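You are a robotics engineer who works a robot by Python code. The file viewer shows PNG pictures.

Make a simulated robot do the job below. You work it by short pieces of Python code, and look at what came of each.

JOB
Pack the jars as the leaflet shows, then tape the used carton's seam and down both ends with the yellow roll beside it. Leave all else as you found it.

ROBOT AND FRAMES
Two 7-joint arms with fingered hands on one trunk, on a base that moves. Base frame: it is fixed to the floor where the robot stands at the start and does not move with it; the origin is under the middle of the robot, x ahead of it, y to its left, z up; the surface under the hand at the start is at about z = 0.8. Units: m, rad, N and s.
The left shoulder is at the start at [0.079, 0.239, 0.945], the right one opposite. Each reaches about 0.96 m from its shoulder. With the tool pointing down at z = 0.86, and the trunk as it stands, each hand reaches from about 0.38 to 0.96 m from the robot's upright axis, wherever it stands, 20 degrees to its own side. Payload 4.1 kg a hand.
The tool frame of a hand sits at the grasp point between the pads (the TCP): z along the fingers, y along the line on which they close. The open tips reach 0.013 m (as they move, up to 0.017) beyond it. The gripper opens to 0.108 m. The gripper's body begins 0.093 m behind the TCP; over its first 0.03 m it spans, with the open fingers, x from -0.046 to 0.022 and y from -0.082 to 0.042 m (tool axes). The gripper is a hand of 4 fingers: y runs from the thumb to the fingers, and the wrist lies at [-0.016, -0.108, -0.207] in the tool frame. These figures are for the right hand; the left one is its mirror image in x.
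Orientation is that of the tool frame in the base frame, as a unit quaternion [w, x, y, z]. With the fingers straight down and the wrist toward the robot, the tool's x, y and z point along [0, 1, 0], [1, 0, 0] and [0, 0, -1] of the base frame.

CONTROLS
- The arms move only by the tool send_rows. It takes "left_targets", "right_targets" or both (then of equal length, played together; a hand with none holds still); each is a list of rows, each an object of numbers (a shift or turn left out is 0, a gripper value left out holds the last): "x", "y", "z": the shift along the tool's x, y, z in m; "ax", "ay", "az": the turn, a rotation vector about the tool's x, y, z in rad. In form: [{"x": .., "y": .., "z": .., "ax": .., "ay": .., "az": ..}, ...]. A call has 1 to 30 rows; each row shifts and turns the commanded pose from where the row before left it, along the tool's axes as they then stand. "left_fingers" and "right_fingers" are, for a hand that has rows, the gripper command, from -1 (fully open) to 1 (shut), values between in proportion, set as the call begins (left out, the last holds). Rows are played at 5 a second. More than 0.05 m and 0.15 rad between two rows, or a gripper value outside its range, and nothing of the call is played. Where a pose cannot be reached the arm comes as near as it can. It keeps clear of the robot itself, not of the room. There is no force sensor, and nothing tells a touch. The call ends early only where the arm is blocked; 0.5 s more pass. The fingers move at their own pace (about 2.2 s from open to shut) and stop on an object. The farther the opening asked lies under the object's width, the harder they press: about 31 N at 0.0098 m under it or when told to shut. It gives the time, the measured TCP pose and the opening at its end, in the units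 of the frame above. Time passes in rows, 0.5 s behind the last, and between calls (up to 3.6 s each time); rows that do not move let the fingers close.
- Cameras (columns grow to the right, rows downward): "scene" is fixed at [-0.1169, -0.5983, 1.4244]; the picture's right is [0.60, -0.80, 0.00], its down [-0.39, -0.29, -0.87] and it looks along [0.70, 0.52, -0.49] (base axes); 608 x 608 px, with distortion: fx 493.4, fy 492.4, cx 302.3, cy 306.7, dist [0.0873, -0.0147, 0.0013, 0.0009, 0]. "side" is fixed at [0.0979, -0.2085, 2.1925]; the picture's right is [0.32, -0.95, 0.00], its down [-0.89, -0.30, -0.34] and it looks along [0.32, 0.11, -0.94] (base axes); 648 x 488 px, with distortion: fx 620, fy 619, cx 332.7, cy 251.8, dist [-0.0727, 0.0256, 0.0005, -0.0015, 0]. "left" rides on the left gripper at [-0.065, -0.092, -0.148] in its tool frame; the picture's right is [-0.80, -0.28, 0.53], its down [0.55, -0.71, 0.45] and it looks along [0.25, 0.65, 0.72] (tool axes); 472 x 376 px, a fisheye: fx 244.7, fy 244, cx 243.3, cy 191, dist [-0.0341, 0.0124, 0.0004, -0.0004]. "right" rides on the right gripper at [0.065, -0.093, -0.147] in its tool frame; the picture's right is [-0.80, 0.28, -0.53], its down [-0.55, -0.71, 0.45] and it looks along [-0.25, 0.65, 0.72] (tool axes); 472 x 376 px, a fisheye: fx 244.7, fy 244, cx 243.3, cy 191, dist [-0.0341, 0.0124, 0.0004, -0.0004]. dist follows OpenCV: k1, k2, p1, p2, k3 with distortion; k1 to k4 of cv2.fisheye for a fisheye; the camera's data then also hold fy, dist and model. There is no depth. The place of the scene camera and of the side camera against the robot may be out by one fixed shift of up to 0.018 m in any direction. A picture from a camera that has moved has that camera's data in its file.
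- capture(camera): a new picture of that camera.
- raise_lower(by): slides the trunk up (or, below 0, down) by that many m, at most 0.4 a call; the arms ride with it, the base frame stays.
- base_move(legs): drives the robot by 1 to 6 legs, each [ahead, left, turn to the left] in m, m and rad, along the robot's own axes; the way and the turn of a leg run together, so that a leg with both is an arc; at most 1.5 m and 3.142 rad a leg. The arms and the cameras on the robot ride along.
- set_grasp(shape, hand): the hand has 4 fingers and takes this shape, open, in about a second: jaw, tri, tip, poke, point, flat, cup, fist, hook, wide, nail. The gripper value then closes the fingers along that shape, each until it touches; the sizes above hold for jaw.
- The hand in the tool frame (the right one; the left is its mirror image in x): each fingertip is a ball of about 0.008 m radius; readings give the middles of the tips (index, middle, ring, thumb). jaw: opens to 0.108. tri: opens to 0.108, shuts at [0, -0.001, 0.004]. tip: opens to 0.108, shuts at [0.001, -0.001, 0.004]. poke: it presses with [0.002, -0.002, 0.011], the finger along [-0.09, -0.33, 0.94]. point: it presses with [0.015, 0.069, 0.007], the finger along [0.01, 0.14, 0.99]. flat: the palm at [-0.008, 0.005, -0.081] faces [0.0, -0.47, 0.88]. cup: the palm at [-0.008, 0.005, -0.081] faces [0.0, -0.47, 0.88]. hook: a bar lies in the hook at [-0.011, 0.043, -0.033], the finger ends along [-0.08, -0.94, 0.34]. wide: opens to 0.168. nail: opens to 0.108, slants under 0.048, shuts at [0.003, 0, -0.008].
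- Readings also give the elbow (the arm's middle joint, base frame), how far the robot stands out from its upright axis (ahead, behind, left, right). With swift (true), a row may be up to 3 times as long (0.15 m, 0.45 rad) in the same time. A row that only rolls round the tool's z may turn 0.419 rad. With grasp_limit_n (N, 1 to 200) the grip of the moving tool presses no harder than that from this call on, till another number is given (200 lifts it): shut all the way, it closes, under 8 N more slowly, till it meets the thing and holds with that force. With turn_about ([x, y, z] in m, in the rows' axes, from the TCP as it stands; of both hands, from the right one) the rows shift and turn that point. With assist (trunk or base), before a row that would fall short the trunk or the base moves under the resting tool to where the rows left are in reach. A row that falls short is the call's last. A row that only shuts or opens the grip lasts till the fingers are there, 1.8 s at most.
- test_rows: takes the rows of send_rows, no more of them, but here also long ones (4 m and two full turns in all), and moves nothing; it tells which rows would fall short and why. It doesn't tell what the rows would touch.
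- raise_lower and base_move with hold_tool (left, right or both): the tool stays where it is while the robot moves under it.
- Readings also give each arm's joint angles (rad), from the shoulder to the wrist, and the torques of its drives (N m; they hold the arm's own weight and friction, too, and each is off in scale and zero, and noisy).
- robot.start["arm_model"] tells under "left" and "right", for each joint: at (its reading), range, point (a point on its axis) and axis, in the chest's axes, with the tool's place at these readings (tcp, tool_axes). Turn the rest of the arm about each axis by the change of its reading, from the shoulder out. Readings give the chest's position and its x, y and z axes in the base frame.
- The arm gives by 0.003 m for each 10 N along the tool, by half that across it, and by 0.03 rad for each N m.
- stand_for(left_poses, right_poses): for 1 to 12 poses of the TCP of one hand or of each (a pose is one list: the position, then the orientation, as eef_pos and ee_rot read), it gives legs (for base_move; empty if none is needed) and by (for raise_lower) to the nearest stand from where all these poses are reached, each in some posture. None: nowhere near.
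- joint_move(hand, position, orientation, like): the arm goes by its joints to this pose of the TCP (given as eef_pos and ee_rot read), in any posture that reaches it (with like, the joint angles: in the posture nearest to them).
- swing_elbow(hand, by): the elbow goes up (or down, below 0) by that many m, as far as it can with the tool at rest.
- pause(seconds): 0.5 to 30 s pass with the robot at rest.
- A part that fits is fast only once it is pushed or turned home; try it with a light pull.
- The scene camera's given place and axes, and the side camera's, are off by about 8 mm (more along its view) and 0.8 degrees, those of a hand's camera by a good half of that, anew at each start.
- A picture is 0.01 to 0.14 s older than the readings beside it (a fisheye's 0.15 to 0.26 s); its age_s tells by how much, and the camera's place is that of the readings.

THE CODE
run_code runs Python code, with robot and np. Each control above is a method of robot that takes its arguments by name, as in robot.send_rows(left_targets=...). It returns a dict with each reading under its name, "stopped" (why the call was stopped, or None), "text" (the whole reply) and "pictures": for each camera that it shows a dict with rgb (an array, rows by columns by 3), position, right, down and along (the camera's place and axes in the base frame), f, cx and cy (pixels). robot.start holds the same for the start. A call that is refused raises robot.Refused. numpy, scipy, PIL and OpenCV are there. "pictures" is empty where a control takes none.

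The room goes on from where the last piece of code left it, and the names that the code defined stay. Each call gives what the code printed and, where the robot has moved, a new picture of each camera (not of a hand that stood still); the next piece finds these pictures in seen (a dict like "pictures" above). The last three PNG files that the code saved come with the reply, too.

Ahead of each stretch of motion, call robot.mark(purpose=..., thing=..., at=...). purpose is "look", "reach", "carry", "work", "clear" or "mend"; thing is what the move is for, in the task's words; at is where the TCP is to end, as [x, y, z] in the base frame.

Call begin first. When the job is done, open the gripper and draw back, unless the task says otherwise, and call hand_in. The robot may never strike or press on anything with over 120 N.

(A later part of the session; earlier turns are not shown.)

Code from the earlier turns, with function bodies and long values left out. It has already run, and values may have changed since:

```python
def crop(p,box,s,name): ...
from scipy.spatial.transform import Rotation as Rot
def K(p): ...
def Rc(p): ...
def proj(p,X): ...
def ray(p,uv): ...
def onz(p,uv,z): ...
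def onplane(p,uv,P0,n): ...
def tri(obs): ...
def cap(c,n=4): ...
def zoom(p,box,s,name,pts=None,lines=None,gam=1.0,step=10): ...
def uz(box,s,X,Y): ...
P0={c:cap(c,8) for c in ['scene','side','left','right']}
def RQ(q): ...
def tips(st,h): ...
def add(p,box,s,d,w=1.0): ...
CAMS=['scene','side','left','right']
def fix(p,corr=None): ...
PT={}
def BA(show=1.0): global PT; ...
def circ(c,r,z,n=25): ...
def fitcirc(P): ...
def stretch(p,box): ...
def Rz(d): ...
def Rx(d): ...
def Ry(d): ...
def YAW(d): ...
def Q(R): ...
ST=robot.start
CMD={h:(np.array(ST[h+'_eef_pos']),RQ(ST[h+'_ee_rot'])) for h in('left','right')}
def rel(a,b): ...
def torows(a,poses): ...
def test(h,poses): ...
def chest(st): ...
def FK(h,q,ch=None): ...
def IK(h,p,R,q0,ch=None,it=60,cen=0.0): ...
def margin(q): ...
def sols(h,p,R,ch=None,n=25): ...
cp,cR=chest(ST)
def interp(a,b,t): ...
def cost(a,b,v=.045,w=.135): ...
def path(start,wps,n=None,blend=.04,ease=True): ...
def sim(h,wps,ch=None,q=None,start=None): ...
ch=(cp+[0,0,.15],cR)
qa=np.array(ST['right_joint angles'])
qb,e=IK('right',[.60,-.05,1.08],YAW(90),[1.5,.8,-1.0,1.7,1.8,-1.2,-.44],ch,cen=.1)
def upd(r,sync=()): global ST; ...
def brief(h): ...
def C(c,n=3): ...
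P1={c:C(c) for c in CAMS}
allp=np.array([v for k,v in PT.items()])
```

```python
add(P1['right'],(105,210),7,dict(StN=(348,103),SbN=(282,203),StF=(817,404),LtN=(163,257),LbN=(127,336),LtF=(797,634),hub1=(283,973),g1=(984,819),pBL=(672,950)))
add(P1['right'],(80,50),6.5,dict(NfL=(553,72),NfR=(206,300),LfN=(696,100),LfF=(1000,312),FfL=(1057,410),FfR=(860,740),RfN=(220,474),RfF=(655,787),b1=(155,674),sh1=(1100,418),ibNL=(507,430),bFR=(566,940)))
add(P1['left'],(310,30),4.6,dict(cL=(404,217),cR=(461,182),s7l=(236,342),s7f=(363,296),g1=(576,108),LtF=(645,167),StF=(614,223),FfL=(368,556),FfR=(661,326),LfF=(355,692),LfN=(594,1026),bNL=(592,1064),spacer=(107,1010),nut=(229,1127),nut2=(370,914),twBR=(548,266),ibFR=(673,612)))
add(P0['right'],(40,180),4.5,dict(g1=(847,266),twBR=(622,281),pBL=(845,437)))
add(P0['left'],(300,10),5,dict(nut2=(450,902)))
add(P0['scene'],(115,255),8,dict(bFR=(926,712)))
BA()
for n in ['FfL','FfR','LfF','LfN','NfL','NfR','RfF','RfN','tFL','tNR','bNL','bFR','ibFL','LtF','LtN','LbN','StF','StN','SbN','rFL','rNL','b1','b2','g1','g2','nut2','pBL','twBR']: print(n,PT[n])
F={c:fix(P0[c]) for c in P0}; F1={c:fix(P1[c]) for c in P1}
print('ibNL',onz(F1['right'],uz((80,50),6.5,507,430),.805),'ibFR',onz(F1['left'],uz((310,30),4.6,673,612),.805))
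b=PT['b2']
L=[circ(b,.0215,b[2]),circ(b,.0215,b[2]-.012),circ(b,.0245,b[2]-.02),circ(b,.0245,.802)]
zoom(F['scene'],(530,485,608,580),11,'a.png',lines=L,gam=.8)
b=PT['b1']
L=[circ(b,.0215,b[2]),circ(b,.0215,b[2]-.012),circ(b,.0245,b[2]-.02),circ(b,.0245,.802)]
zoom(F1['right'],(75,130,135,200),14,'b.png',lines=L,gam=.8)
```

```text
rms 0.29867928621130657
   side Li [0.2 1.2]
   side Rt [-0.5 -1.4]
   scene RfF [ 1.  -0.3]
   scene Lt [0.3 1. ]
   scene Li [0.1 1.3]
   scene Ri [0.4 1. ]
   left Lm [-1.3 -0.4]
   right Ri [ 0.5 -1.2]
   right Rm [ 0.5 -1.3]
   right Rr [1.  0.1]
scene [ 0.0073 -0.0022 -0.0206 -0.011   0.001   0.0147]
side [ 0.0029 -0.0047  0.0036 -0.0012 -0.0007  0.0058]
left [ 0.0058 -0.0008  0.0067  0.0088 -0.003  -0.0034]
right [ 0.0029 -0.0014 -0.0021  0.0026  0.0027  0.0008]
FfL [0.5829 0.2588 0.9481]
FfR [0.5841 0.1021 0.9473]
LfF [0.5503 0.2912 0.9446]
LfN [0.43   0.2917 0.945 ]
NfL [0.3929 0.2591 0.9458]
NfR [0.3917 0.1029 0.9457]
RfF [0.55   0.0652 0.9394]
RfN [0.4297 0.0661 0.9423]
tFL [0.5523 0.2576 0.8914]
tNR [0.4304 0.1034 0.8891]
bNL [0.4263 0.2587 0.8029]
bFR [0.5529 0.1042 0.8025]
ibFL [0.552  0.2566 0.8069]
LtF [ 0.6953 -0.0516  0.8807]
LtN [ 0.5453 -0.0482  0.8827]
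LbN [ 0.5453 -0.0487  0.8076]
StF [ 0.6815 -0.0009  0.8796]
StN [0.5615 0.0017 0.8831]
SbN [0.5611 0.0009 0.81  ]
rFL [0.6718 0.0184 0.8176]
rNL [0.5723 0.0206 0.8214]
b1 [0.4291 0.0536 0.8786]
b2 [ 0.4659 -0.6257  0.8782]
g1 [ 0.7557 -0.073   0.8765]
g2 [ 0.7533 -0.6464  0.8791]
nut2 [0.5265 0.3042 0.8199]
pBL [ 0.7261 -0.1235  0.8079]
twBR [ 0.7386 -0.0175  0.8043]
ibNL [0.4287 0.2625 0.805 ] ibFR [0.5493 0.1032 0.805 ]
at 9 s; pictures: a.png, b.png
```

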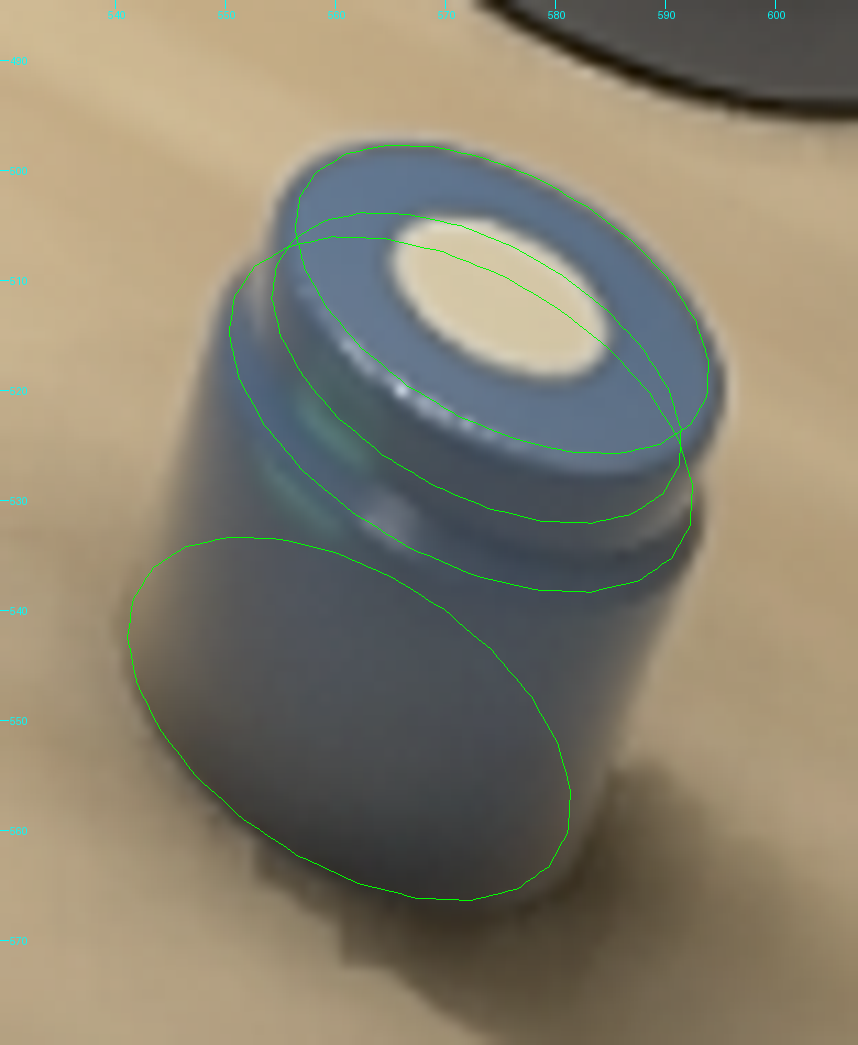

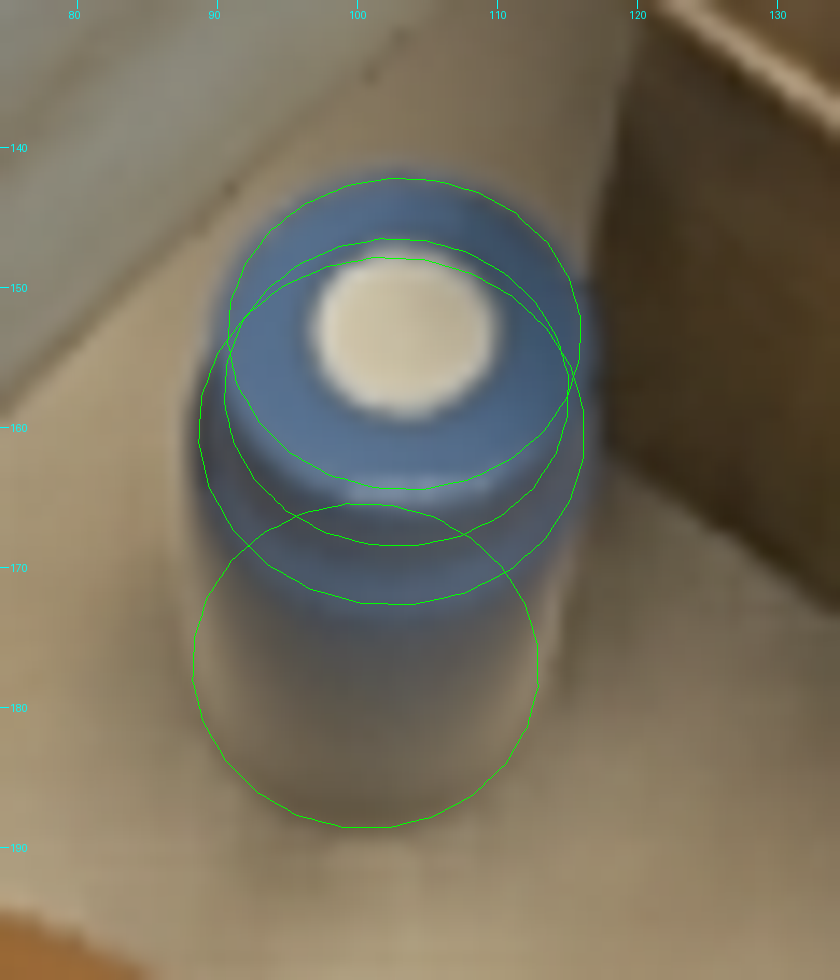

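```python
def G(w): return float(np.clip(1-2*w/.108,-1,1))
def meas(h): return (np.array(ST[h+'_eef_pos'],float),RQ(ST[h+'_ee_rot']))
def play(poses,fingers=None,sync=True,**kw):
    """poses: {hand:[poses]}"""
    n=max(len(v) for v in poses.values()); rows={}
    for h,v in poses.items():
        v=list(v)+[v[-1]]*(n-len(v)); poses[h]=v
        rows[h]=torows(meas(h) if sync else CMD[h],v)
    k=int(np.ceil(n/30)); cuts=np.linspace(0,n,k+1).round().astype(int)
    for a,b in zip(cuts[:-1],cuts[1:]):
        args={h+'_targets':rows[h][a:b] for h in rows}
        for h,g in (fingers or {}).items():
            if g is not None: args[h+'_fingers']=g
        r=upd(robot.send_rows(**args,**kw))
        for h in rows: CMD[h]=(np.array(poses[h][b-1][0],float),poses[h][b-1][1])
        if r['stopped'] or 'short' in r['text']:
            print('!!',r['text'][:700]); 
            for h in rows: brief(h)
            raise RuntimeError('stopped')
    for h in rows: brief(h)
    return r
def go(h,wps,g=None,sync=True,check=True,n=None,**kw):
    s=meas(h) if sync else CMD[h]
    ps=path(s,wps,n=n)
    if check:
        sub=ps if len(ps)<=30 else [ps[i] for i in np.linspace(0,len(ps)-1,30).round().astype(int)]
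        t=robot.test_rows(**{h+'_targets':torows(s,sub)})
        if 'fall short' in t['text']: print(t['text']); raise RuntimeError('test')
    return play({h:ps},{h:g},sync,**kw)
def grip(h,g,n=1,**kw):
    r=upd(robot.send_rows(**{h+'_targets':[{}]*n,h+'_fingers':g},**kw)); brief(h); print(ST[h+'_fingertips']); return r
yL=np.degrees(np.arctan2(*(PT['LtF']-PT['LtN'])[[1,0]])); cL=(PT['LtF']+PT['LtN'])/2; print(yL,cL)
RL=YAW(90+yL); pL=cL-RL[:,0]*.022; pL[2]=.868
robot.mark(purpose='reach',thing='long divider',at=[float(v) for v in pL])
go('right',[(pL+[0,0,.04],RL,.025)],G(.03))
print(ST['right_fingertips'])
P2=C('right')
zoom(fix(P2),(100,130,340,376),5,'a.png',pts=np.vstack([[PT[n] for n in('LtF','LtN','LbN','StF','StN','SbN')],tips(ST,'right')]),gam=.8)
```

```text
-1.2898482451296522 [ 0.6203 -0.0499  0.8817]
right t 10.7 pos [0.6427, -0.0495, 0.9088] err mm [0.4 0.9 0.8] rot err deg [-0.1 -0.1  0.5] w 0.0309 q [1.281, 0.812, -0.986, 1.723, 1.77, -1.173, -0.452] elbow [0.4305, -0.4184, 1.0762] stopped None
[[0.0092, 0.0205, 0.0031], [-0.0111, 0.0209, 0.0024], [-0.0272, -0.0083, -0.0611], [-0.0008, -0.0204, 0.0016]]
at 11 s; pictures: scene, right, side, a.png
```

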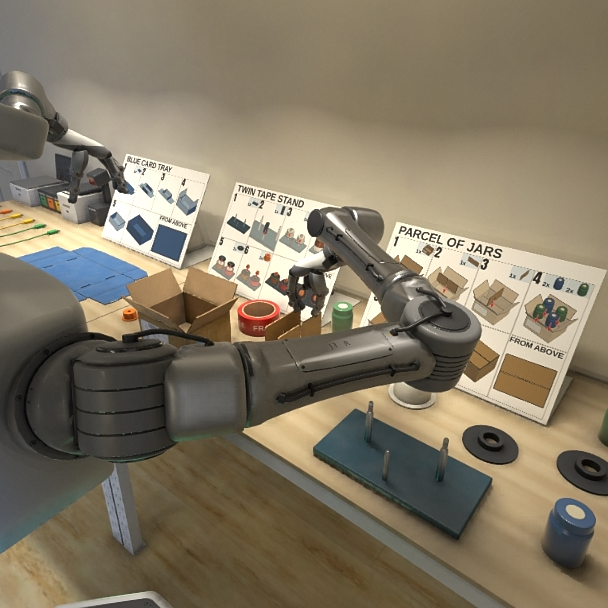

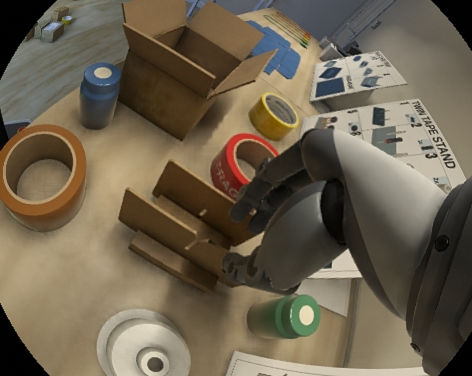

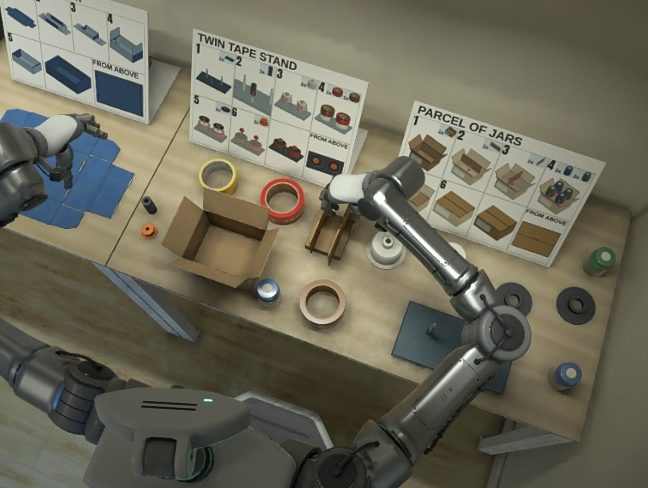

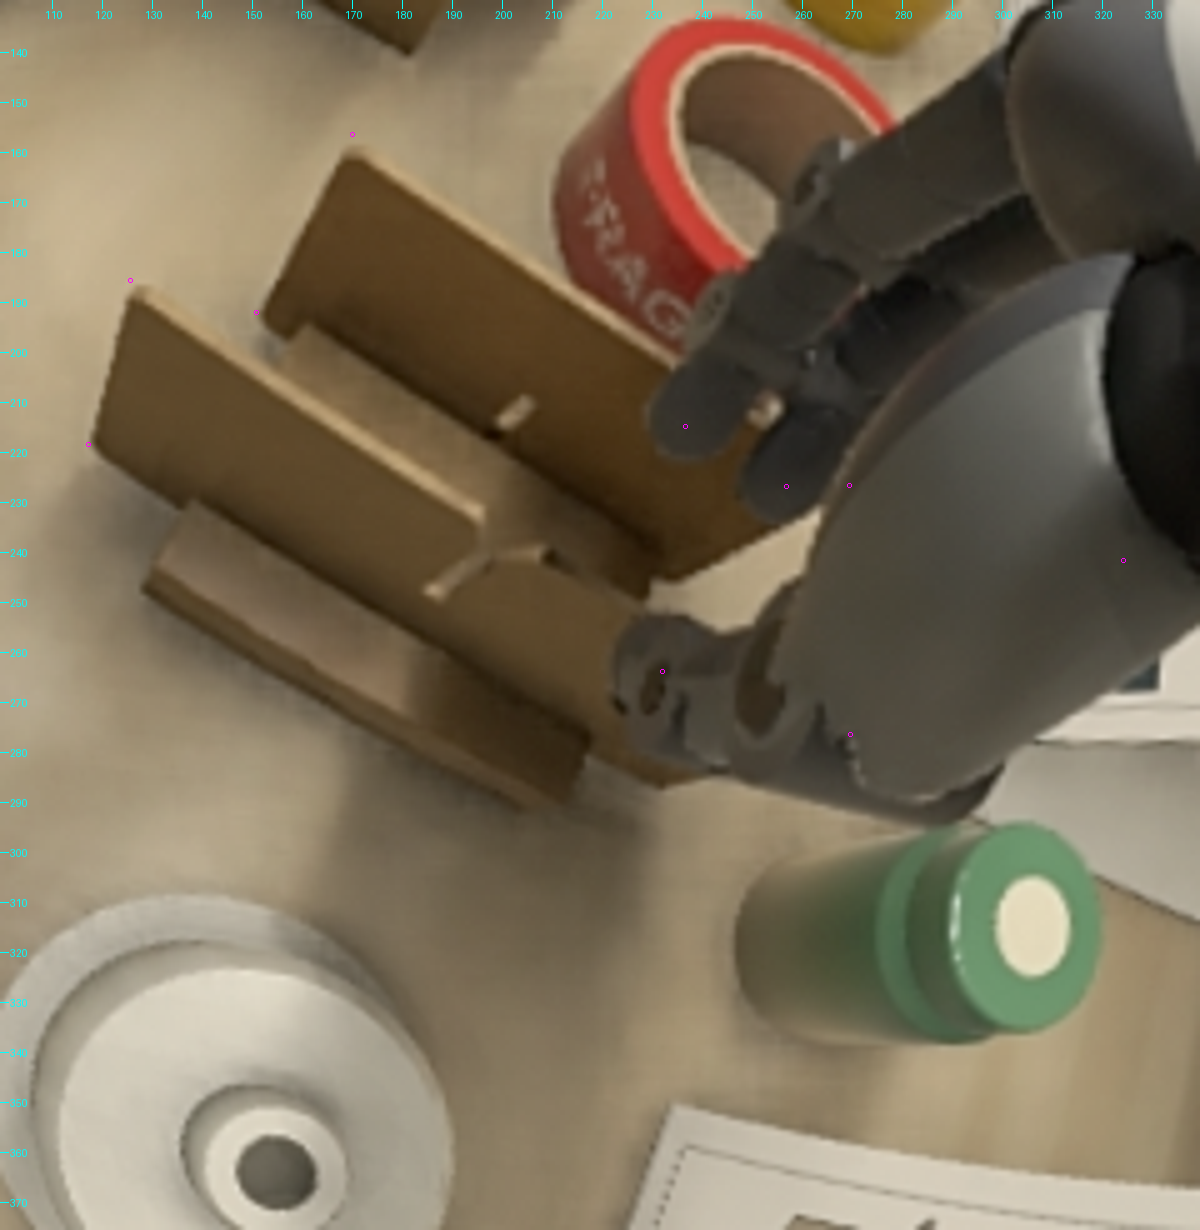

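```python
add(P2,(100,130),5,dict(StN=(353,150),LtN=(138,290),LbN=(94,444),SbN=(263,319),hub1=(276,1172),g1=(1033,926),pBL=(676,1103),bFR=(410,56)))
zoom(fix(P2),(60,0,320,150),5,'a.png',pts=np.array(list(PT.values())),gam=.7)
zoom(stretch(P2,(240,85,310,150)),(240,85,310,150),13,'b.png')
```

```text
at 11 s; pictures: a.png, b.png
```

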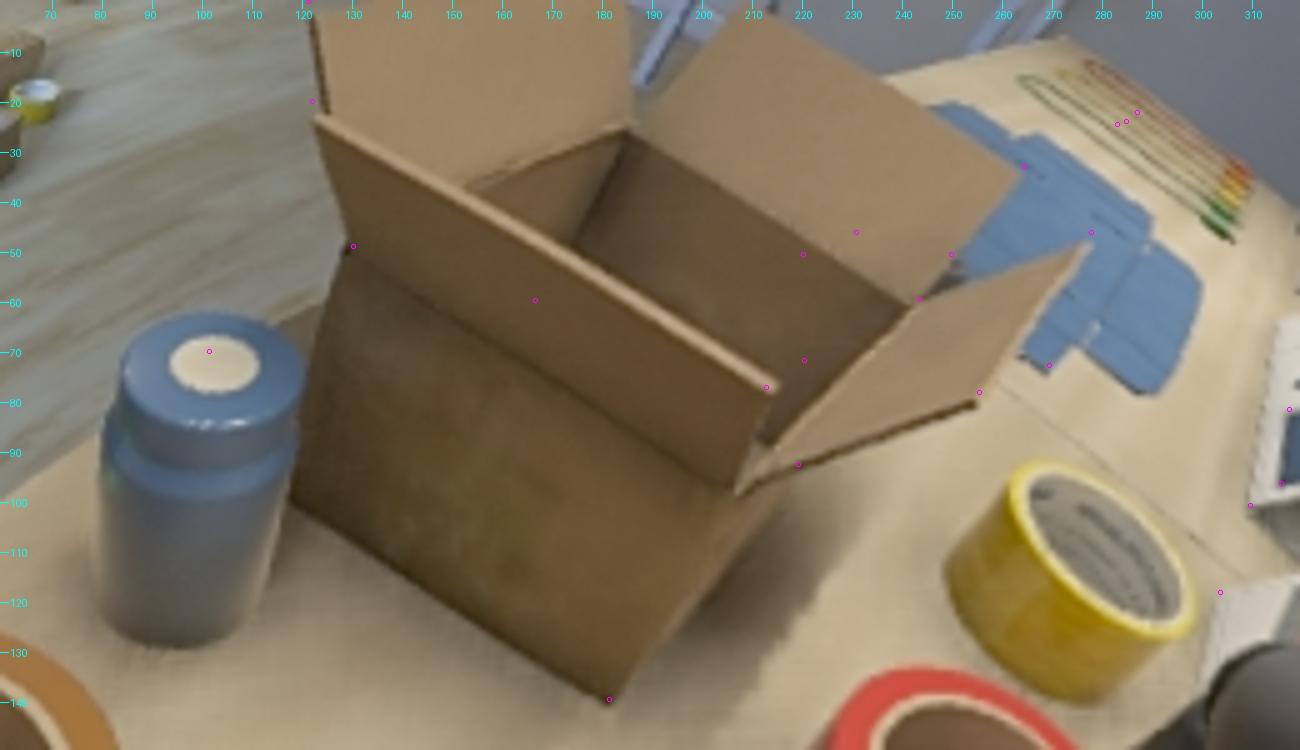

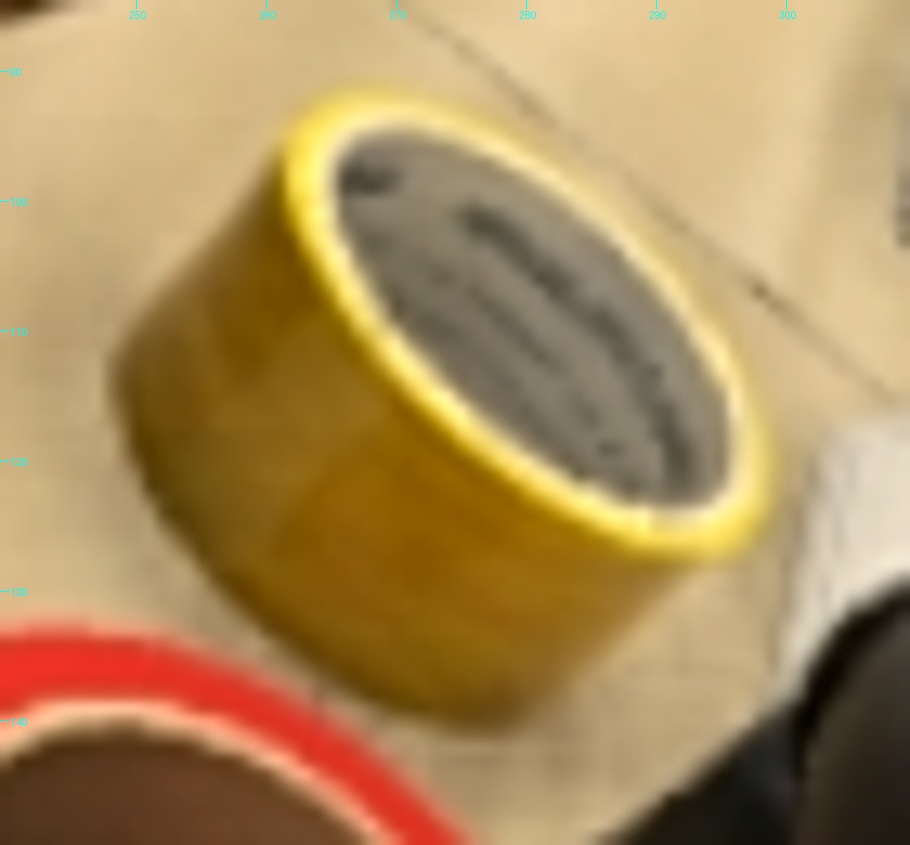

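```python
add(P2,(60,0),5,dict(b1=(215,364),RfN=(319,119),RfF=(775,388),FfR=(979,404),FfL=(1089,242),LfF=(1022,176),sh1=(1047,374),bNR=(291,501),tFR=(737,493),tNL=(629,130)))
add(P0['scene'],(115,255),8,dict(bNR=(597,917)))
BA()
for n in ['FfL','FfR','LfF','LfN','NfL','NfR','RfF','RfN','tFL','tNR','tFR','tNL','bNL','bFR','bNR','ibFL','LtF','LtN','LbN','StF','StN','SbN','rFL','rNL','b1','b2','g1','g2','nut2','pBL','twBR']: print(n,PT[n])
```

```text
rms 0.3793979957107138
   side Li [0.8 1.8]
   side Rt [ 0.1 -1.5]
   scene RfF [ 0.9 -1. ]
   scene Rt [ 0.2 -1.1]
   scene Ri [0.5 1. ]
   left Li [ 2. -2.]
   left Lm [ 0.2 -1.9]
   left Lr [ 0.7 -0.8]
   right Ri [ 1.1 -0.4]
   right Rm [ 1.  -0.6]
   right Rr [1.3 0.7]
   right FfL [0.1 1.1]
   right FfR [-0.   1.3]
   right RfN [0.7 0.7]
scene [ 0.0005 -0.0002 -0.0256 -0.012  -0.005   0.0164]
side [-0.0055 -0.0023 -0.0024 -0.0025 -0.0062  0.0027]
left [ 0.0038  0.0016  0.0091  0.0044 -0.0046 -0.0048]
right [ 0.001  -0.0026 -0.0035  0.0051 -0.0034 -0.0007]
FfL [0.5841 0.2609 0.9461]
FfR [0.5845 0.1041 0.9452]
LfF [0.5514 0.2936 0.9426]
LfN [0.4305 0.2946 0.9432]
NfL [0.3927 0.2621 0.944 ]
NfR [0.3905 0.105  0.9441]
RfF [0.55   0.0669 0.9395]
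RfN [0.4294 0.0691 0.9388]
tFL [0.5533 0.2597 0.8892]
tNR [0.4301 0.1056 0.8866]
tFR [0.5524 0.1045 0.8879]
tNL [0.4295 0.261  0.8865]
bNL [0.4271 0.2611 0.7997]
bFR [0.5535 0.1059 0.7997]
bNR [0.4309 0.1093 0.7936]
ibFL [0.5532 0.2586 0.8041]
LtF [ 0.6958 -0.0516  0.879 ]
LtN [ 0.5449 -0.0475  0.8806]
LbN [ 0.545  -0.0477  0.8074]
StF [ 0.682  -0.0004  0.8781]
StN [0.5614 0.0026 0.8797]
SbN [0.5615 0.0019 0.8077]
rFL [0.6725 0.0188 0.8155]
rNL [0.5724 0.0214 0.8194]
b1 [0.4288 0.056  0.8753]
b2 [ 0.4624 -0.6277  0.8781]
g1 [ 0.7557 -0.0727  0.8763]
g2 [ 0.7506 -0.6495  0.8812]
nut2 [0.5283 0.3062 0.8161]
pBL [ 0.7261 -0.1242  0.8062]
twBR [ 0.7399 -0.0178  0.8019]
at 11 s; pictures: none, as the robot has not moved
```

```python
yL=np.degrees(np.arctan2(*(PT['LtF']-PT['LtN'])[[1,0]])); cL=(PT['LtF']+PT['LtN'])/2
RL=YAW(90+yL); pL=cL-RL[:,0]*.022; pL[2]=.866
go('right',[(pL,RL,.015)])
grip('right',1,grasp_limit_n=12)
P3=C('right'); H3=meas('right')
zoom(fix(P3),(100,100,340,340),5,'a.png',pts=np.vstack([[PT[n] for n in('LtF','LtN','LbN','StF','StN','SbN')],tips(ST,'right')]),gam=.8)
```

```text
right t 12.0 pos [0.6431, -0.0511, 0.8661] err mm [ 0.7 -1.   0.1] rot err deg [ 0.2  0.5 -0.4] w 0.0281 q [1.216, 0.794, -1.011, 1.723, 1.716, -1.124, -0.459] elbow [0.4212, -0.4179, 1.0501] stopped None
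right t 13.5 pos [0.6435, -0.0509, 0.8664] err mm [ 1.1 -0.8  0.4] rot err deg [ 0.2  0.5 -0.4] w 0.0024 q [1.216, 0.794, -1.011, 1.721, 1.714, -1.124, -0.459] elbow [0.4212, -0.4179, 1.0501] stopped None
[[0.0094, 0.0057, 0.0034], [-0.0085, 0.0058, 0.0025], [-0.0271, -0.0087, -0.0619], [0.0008, -0.008, 0.0015]]
at 13 s; pictures: scene, right, side, a.png
```

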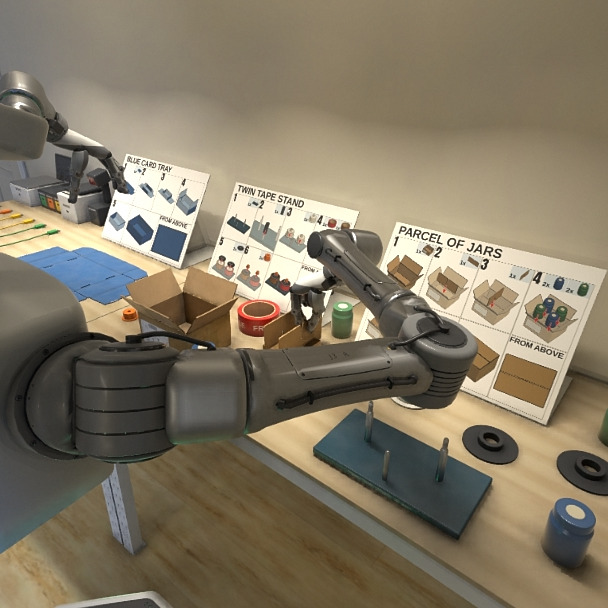

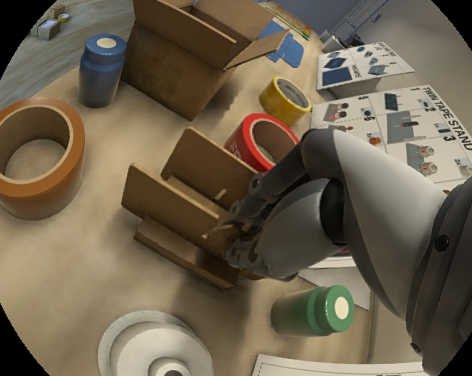

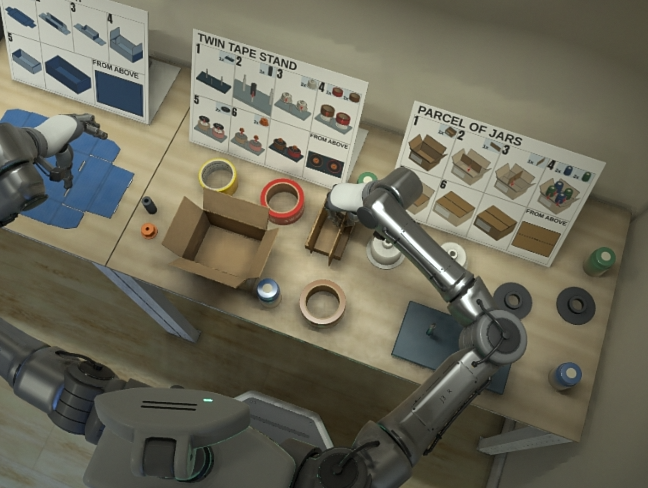

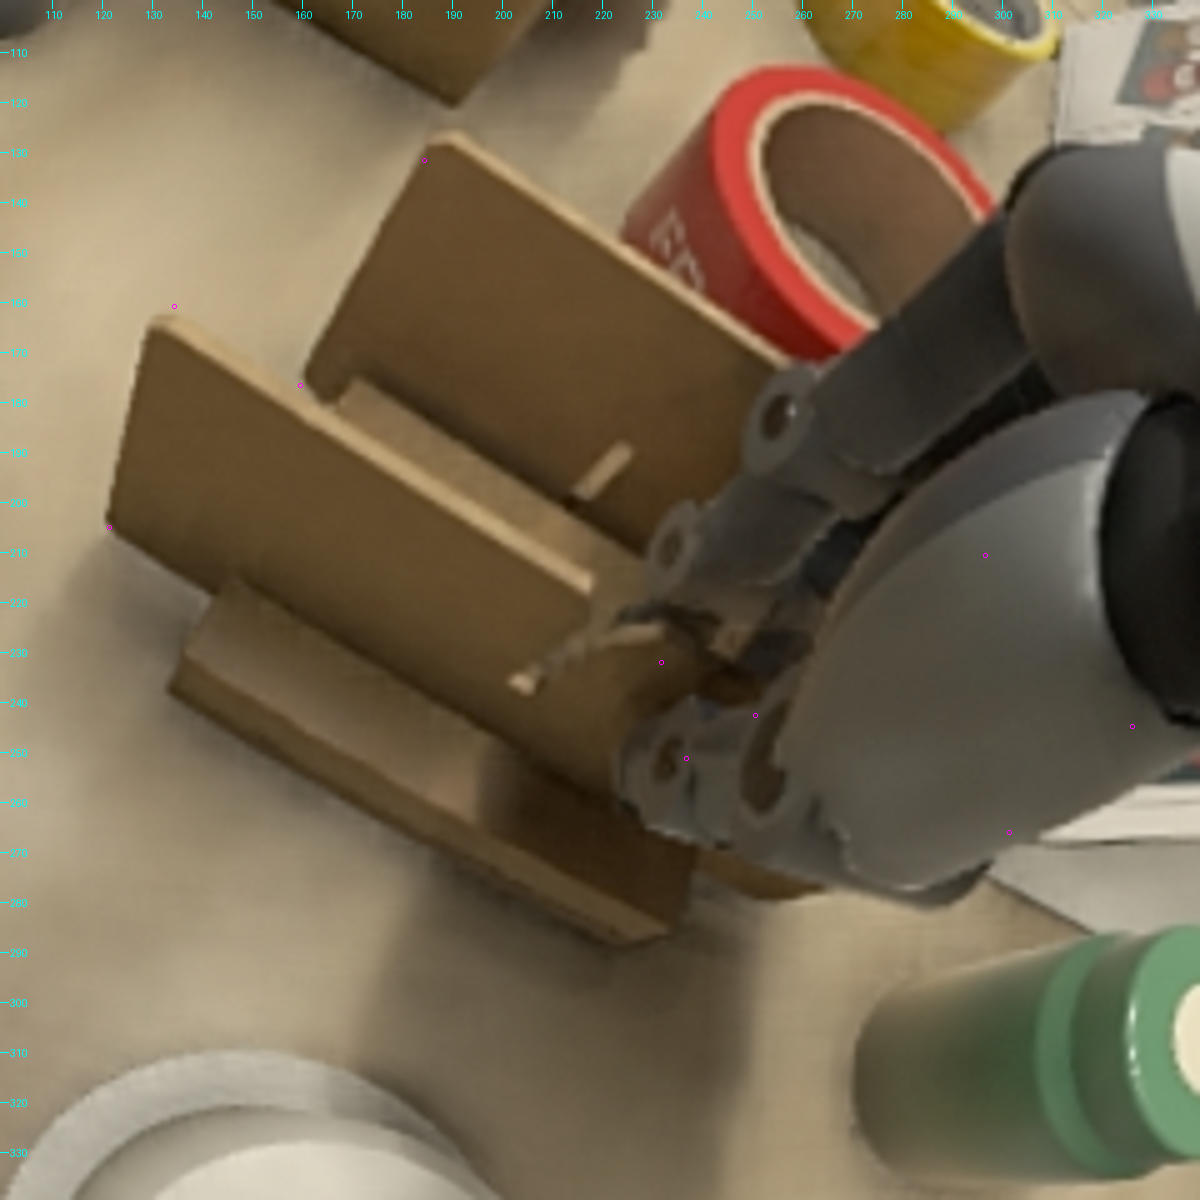

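```python
CC=np.array([.4912,.1828,0])
pA=np.array([CC[0],CC[1]-.022,.975])
robot.mark(purpose='carry',thing='long divider',at=[float(pA[0]),float(pA[1]),.864])
p,R=meas('right')
go('right',[(p+[0,0,.035],R,.015,.005),(p+[-.01,.02,.165],R,.045,.06),(pA+[0,0,.075],YAW(0),.045,.04),(pA,YAW(0),.03)])
P4=C('right'); H4=meas('right'); P4l=C('left'); P4s=C('side'); P4c=C('scene')
zoom(fix(P4),(70,110,340,376),4.6,'a.png',pts=np.array(list(PT.values())),gam=.8)
zoom(fix(P4l),(340,40,472,290),4.8,'b.png',gam=.8)
```

```text
right t 17.8 pos [0.4864, 0.1608, 0.9754] err mm [-4.8  0.   0.4] rot err deg [ 0.1 -0.2  0. ] w 0.0008 q [1.819, 0.349, -1.363, 2.086, 1.185, -1.703, 2.101] elbow [0.4599, -0.1911, 1.2079] stopped None
at 18 s; pictures: scene, right, side, a.png, b.png
```

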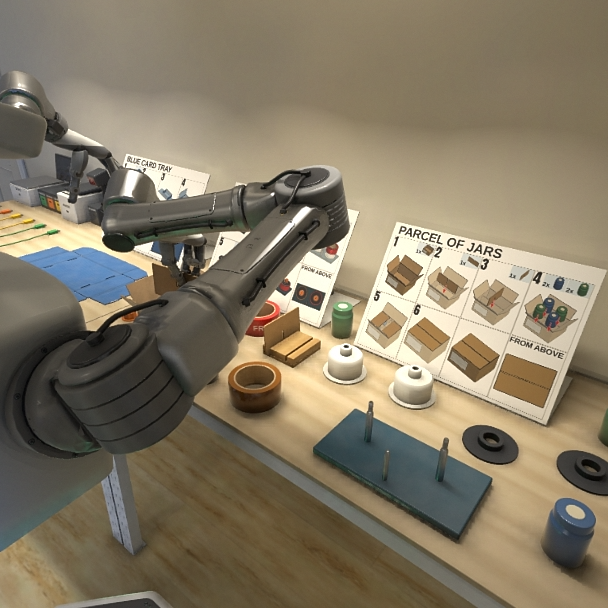

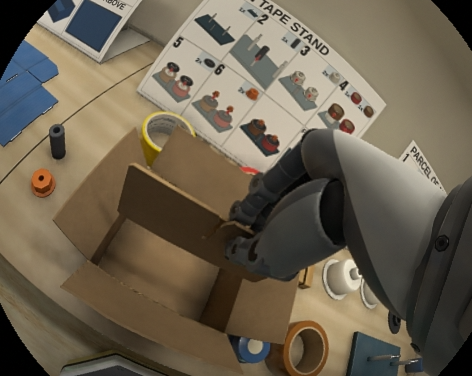

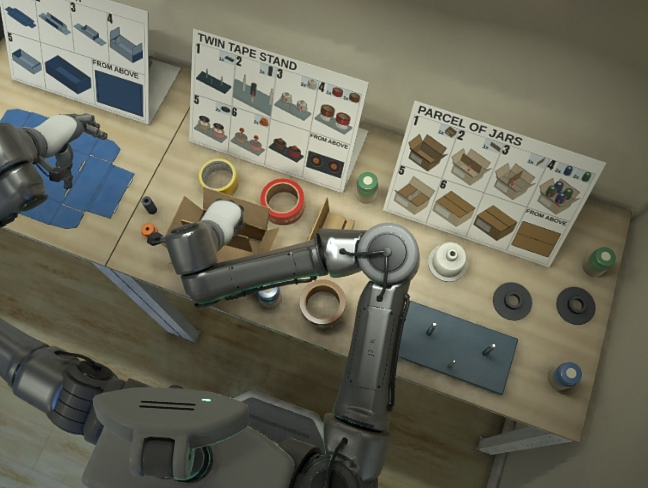

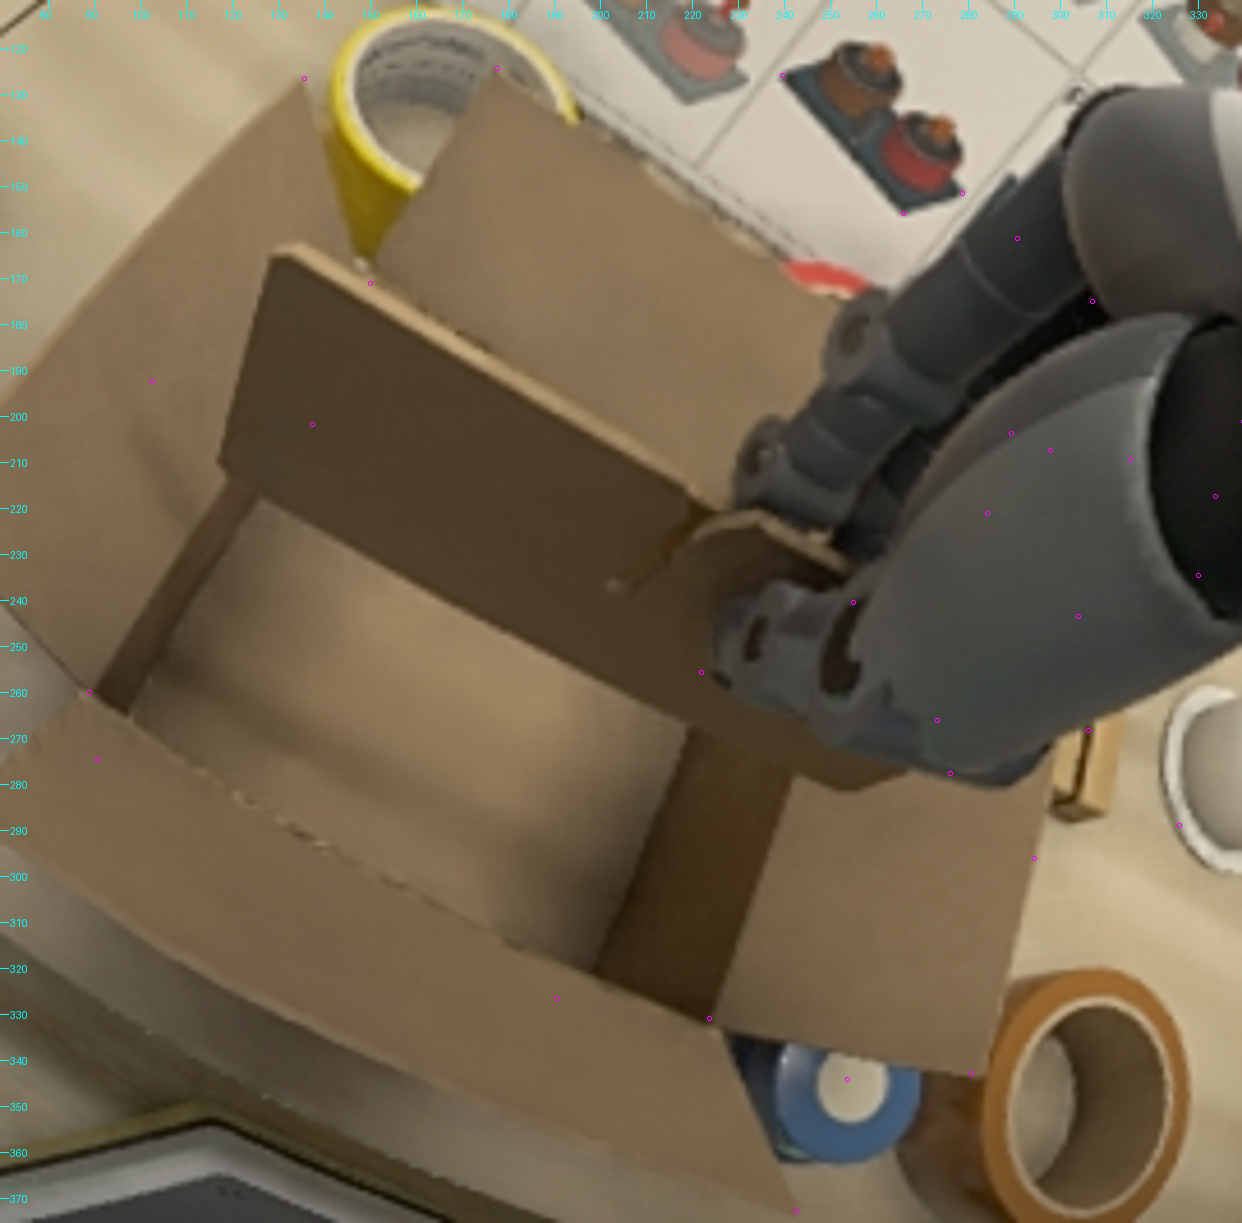

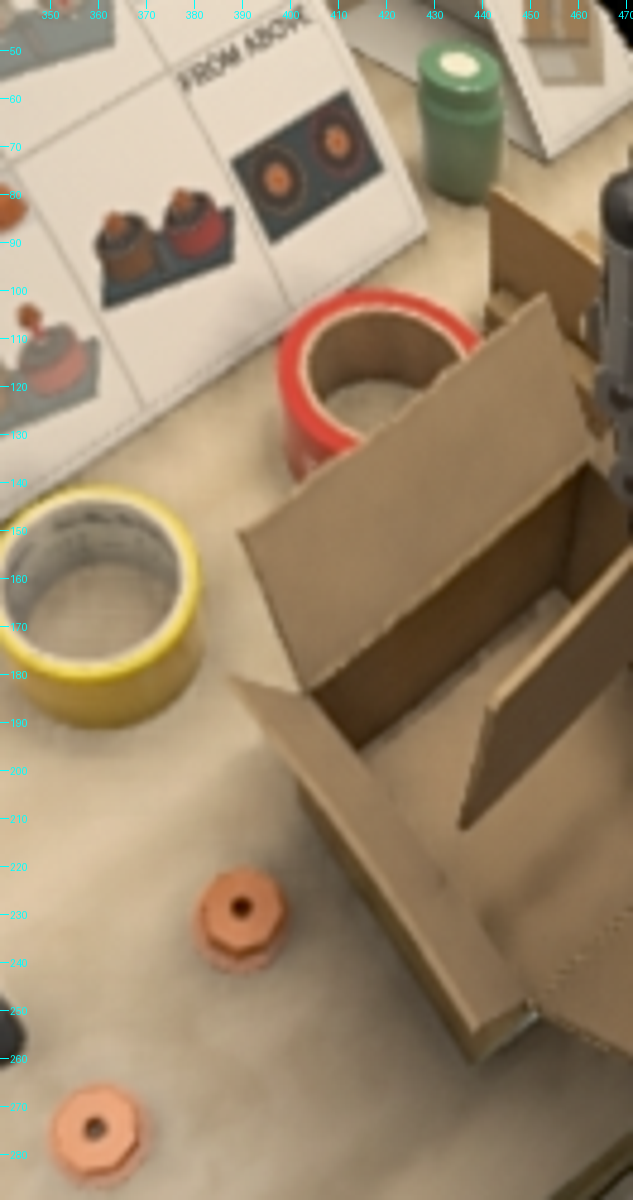

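```python
zoom(fix(P4),(105,150,285,295),7.5,'a.png',gam=.7)
zoom(fix(P4),(30,100,200,310),6,'b.png',gam=.7)
zoom(fix(P4l),(420,140,472,225),13,'c.png',gam=.8)
```

```text
at 18 s; pictures: a.png, b.png, c.png
```

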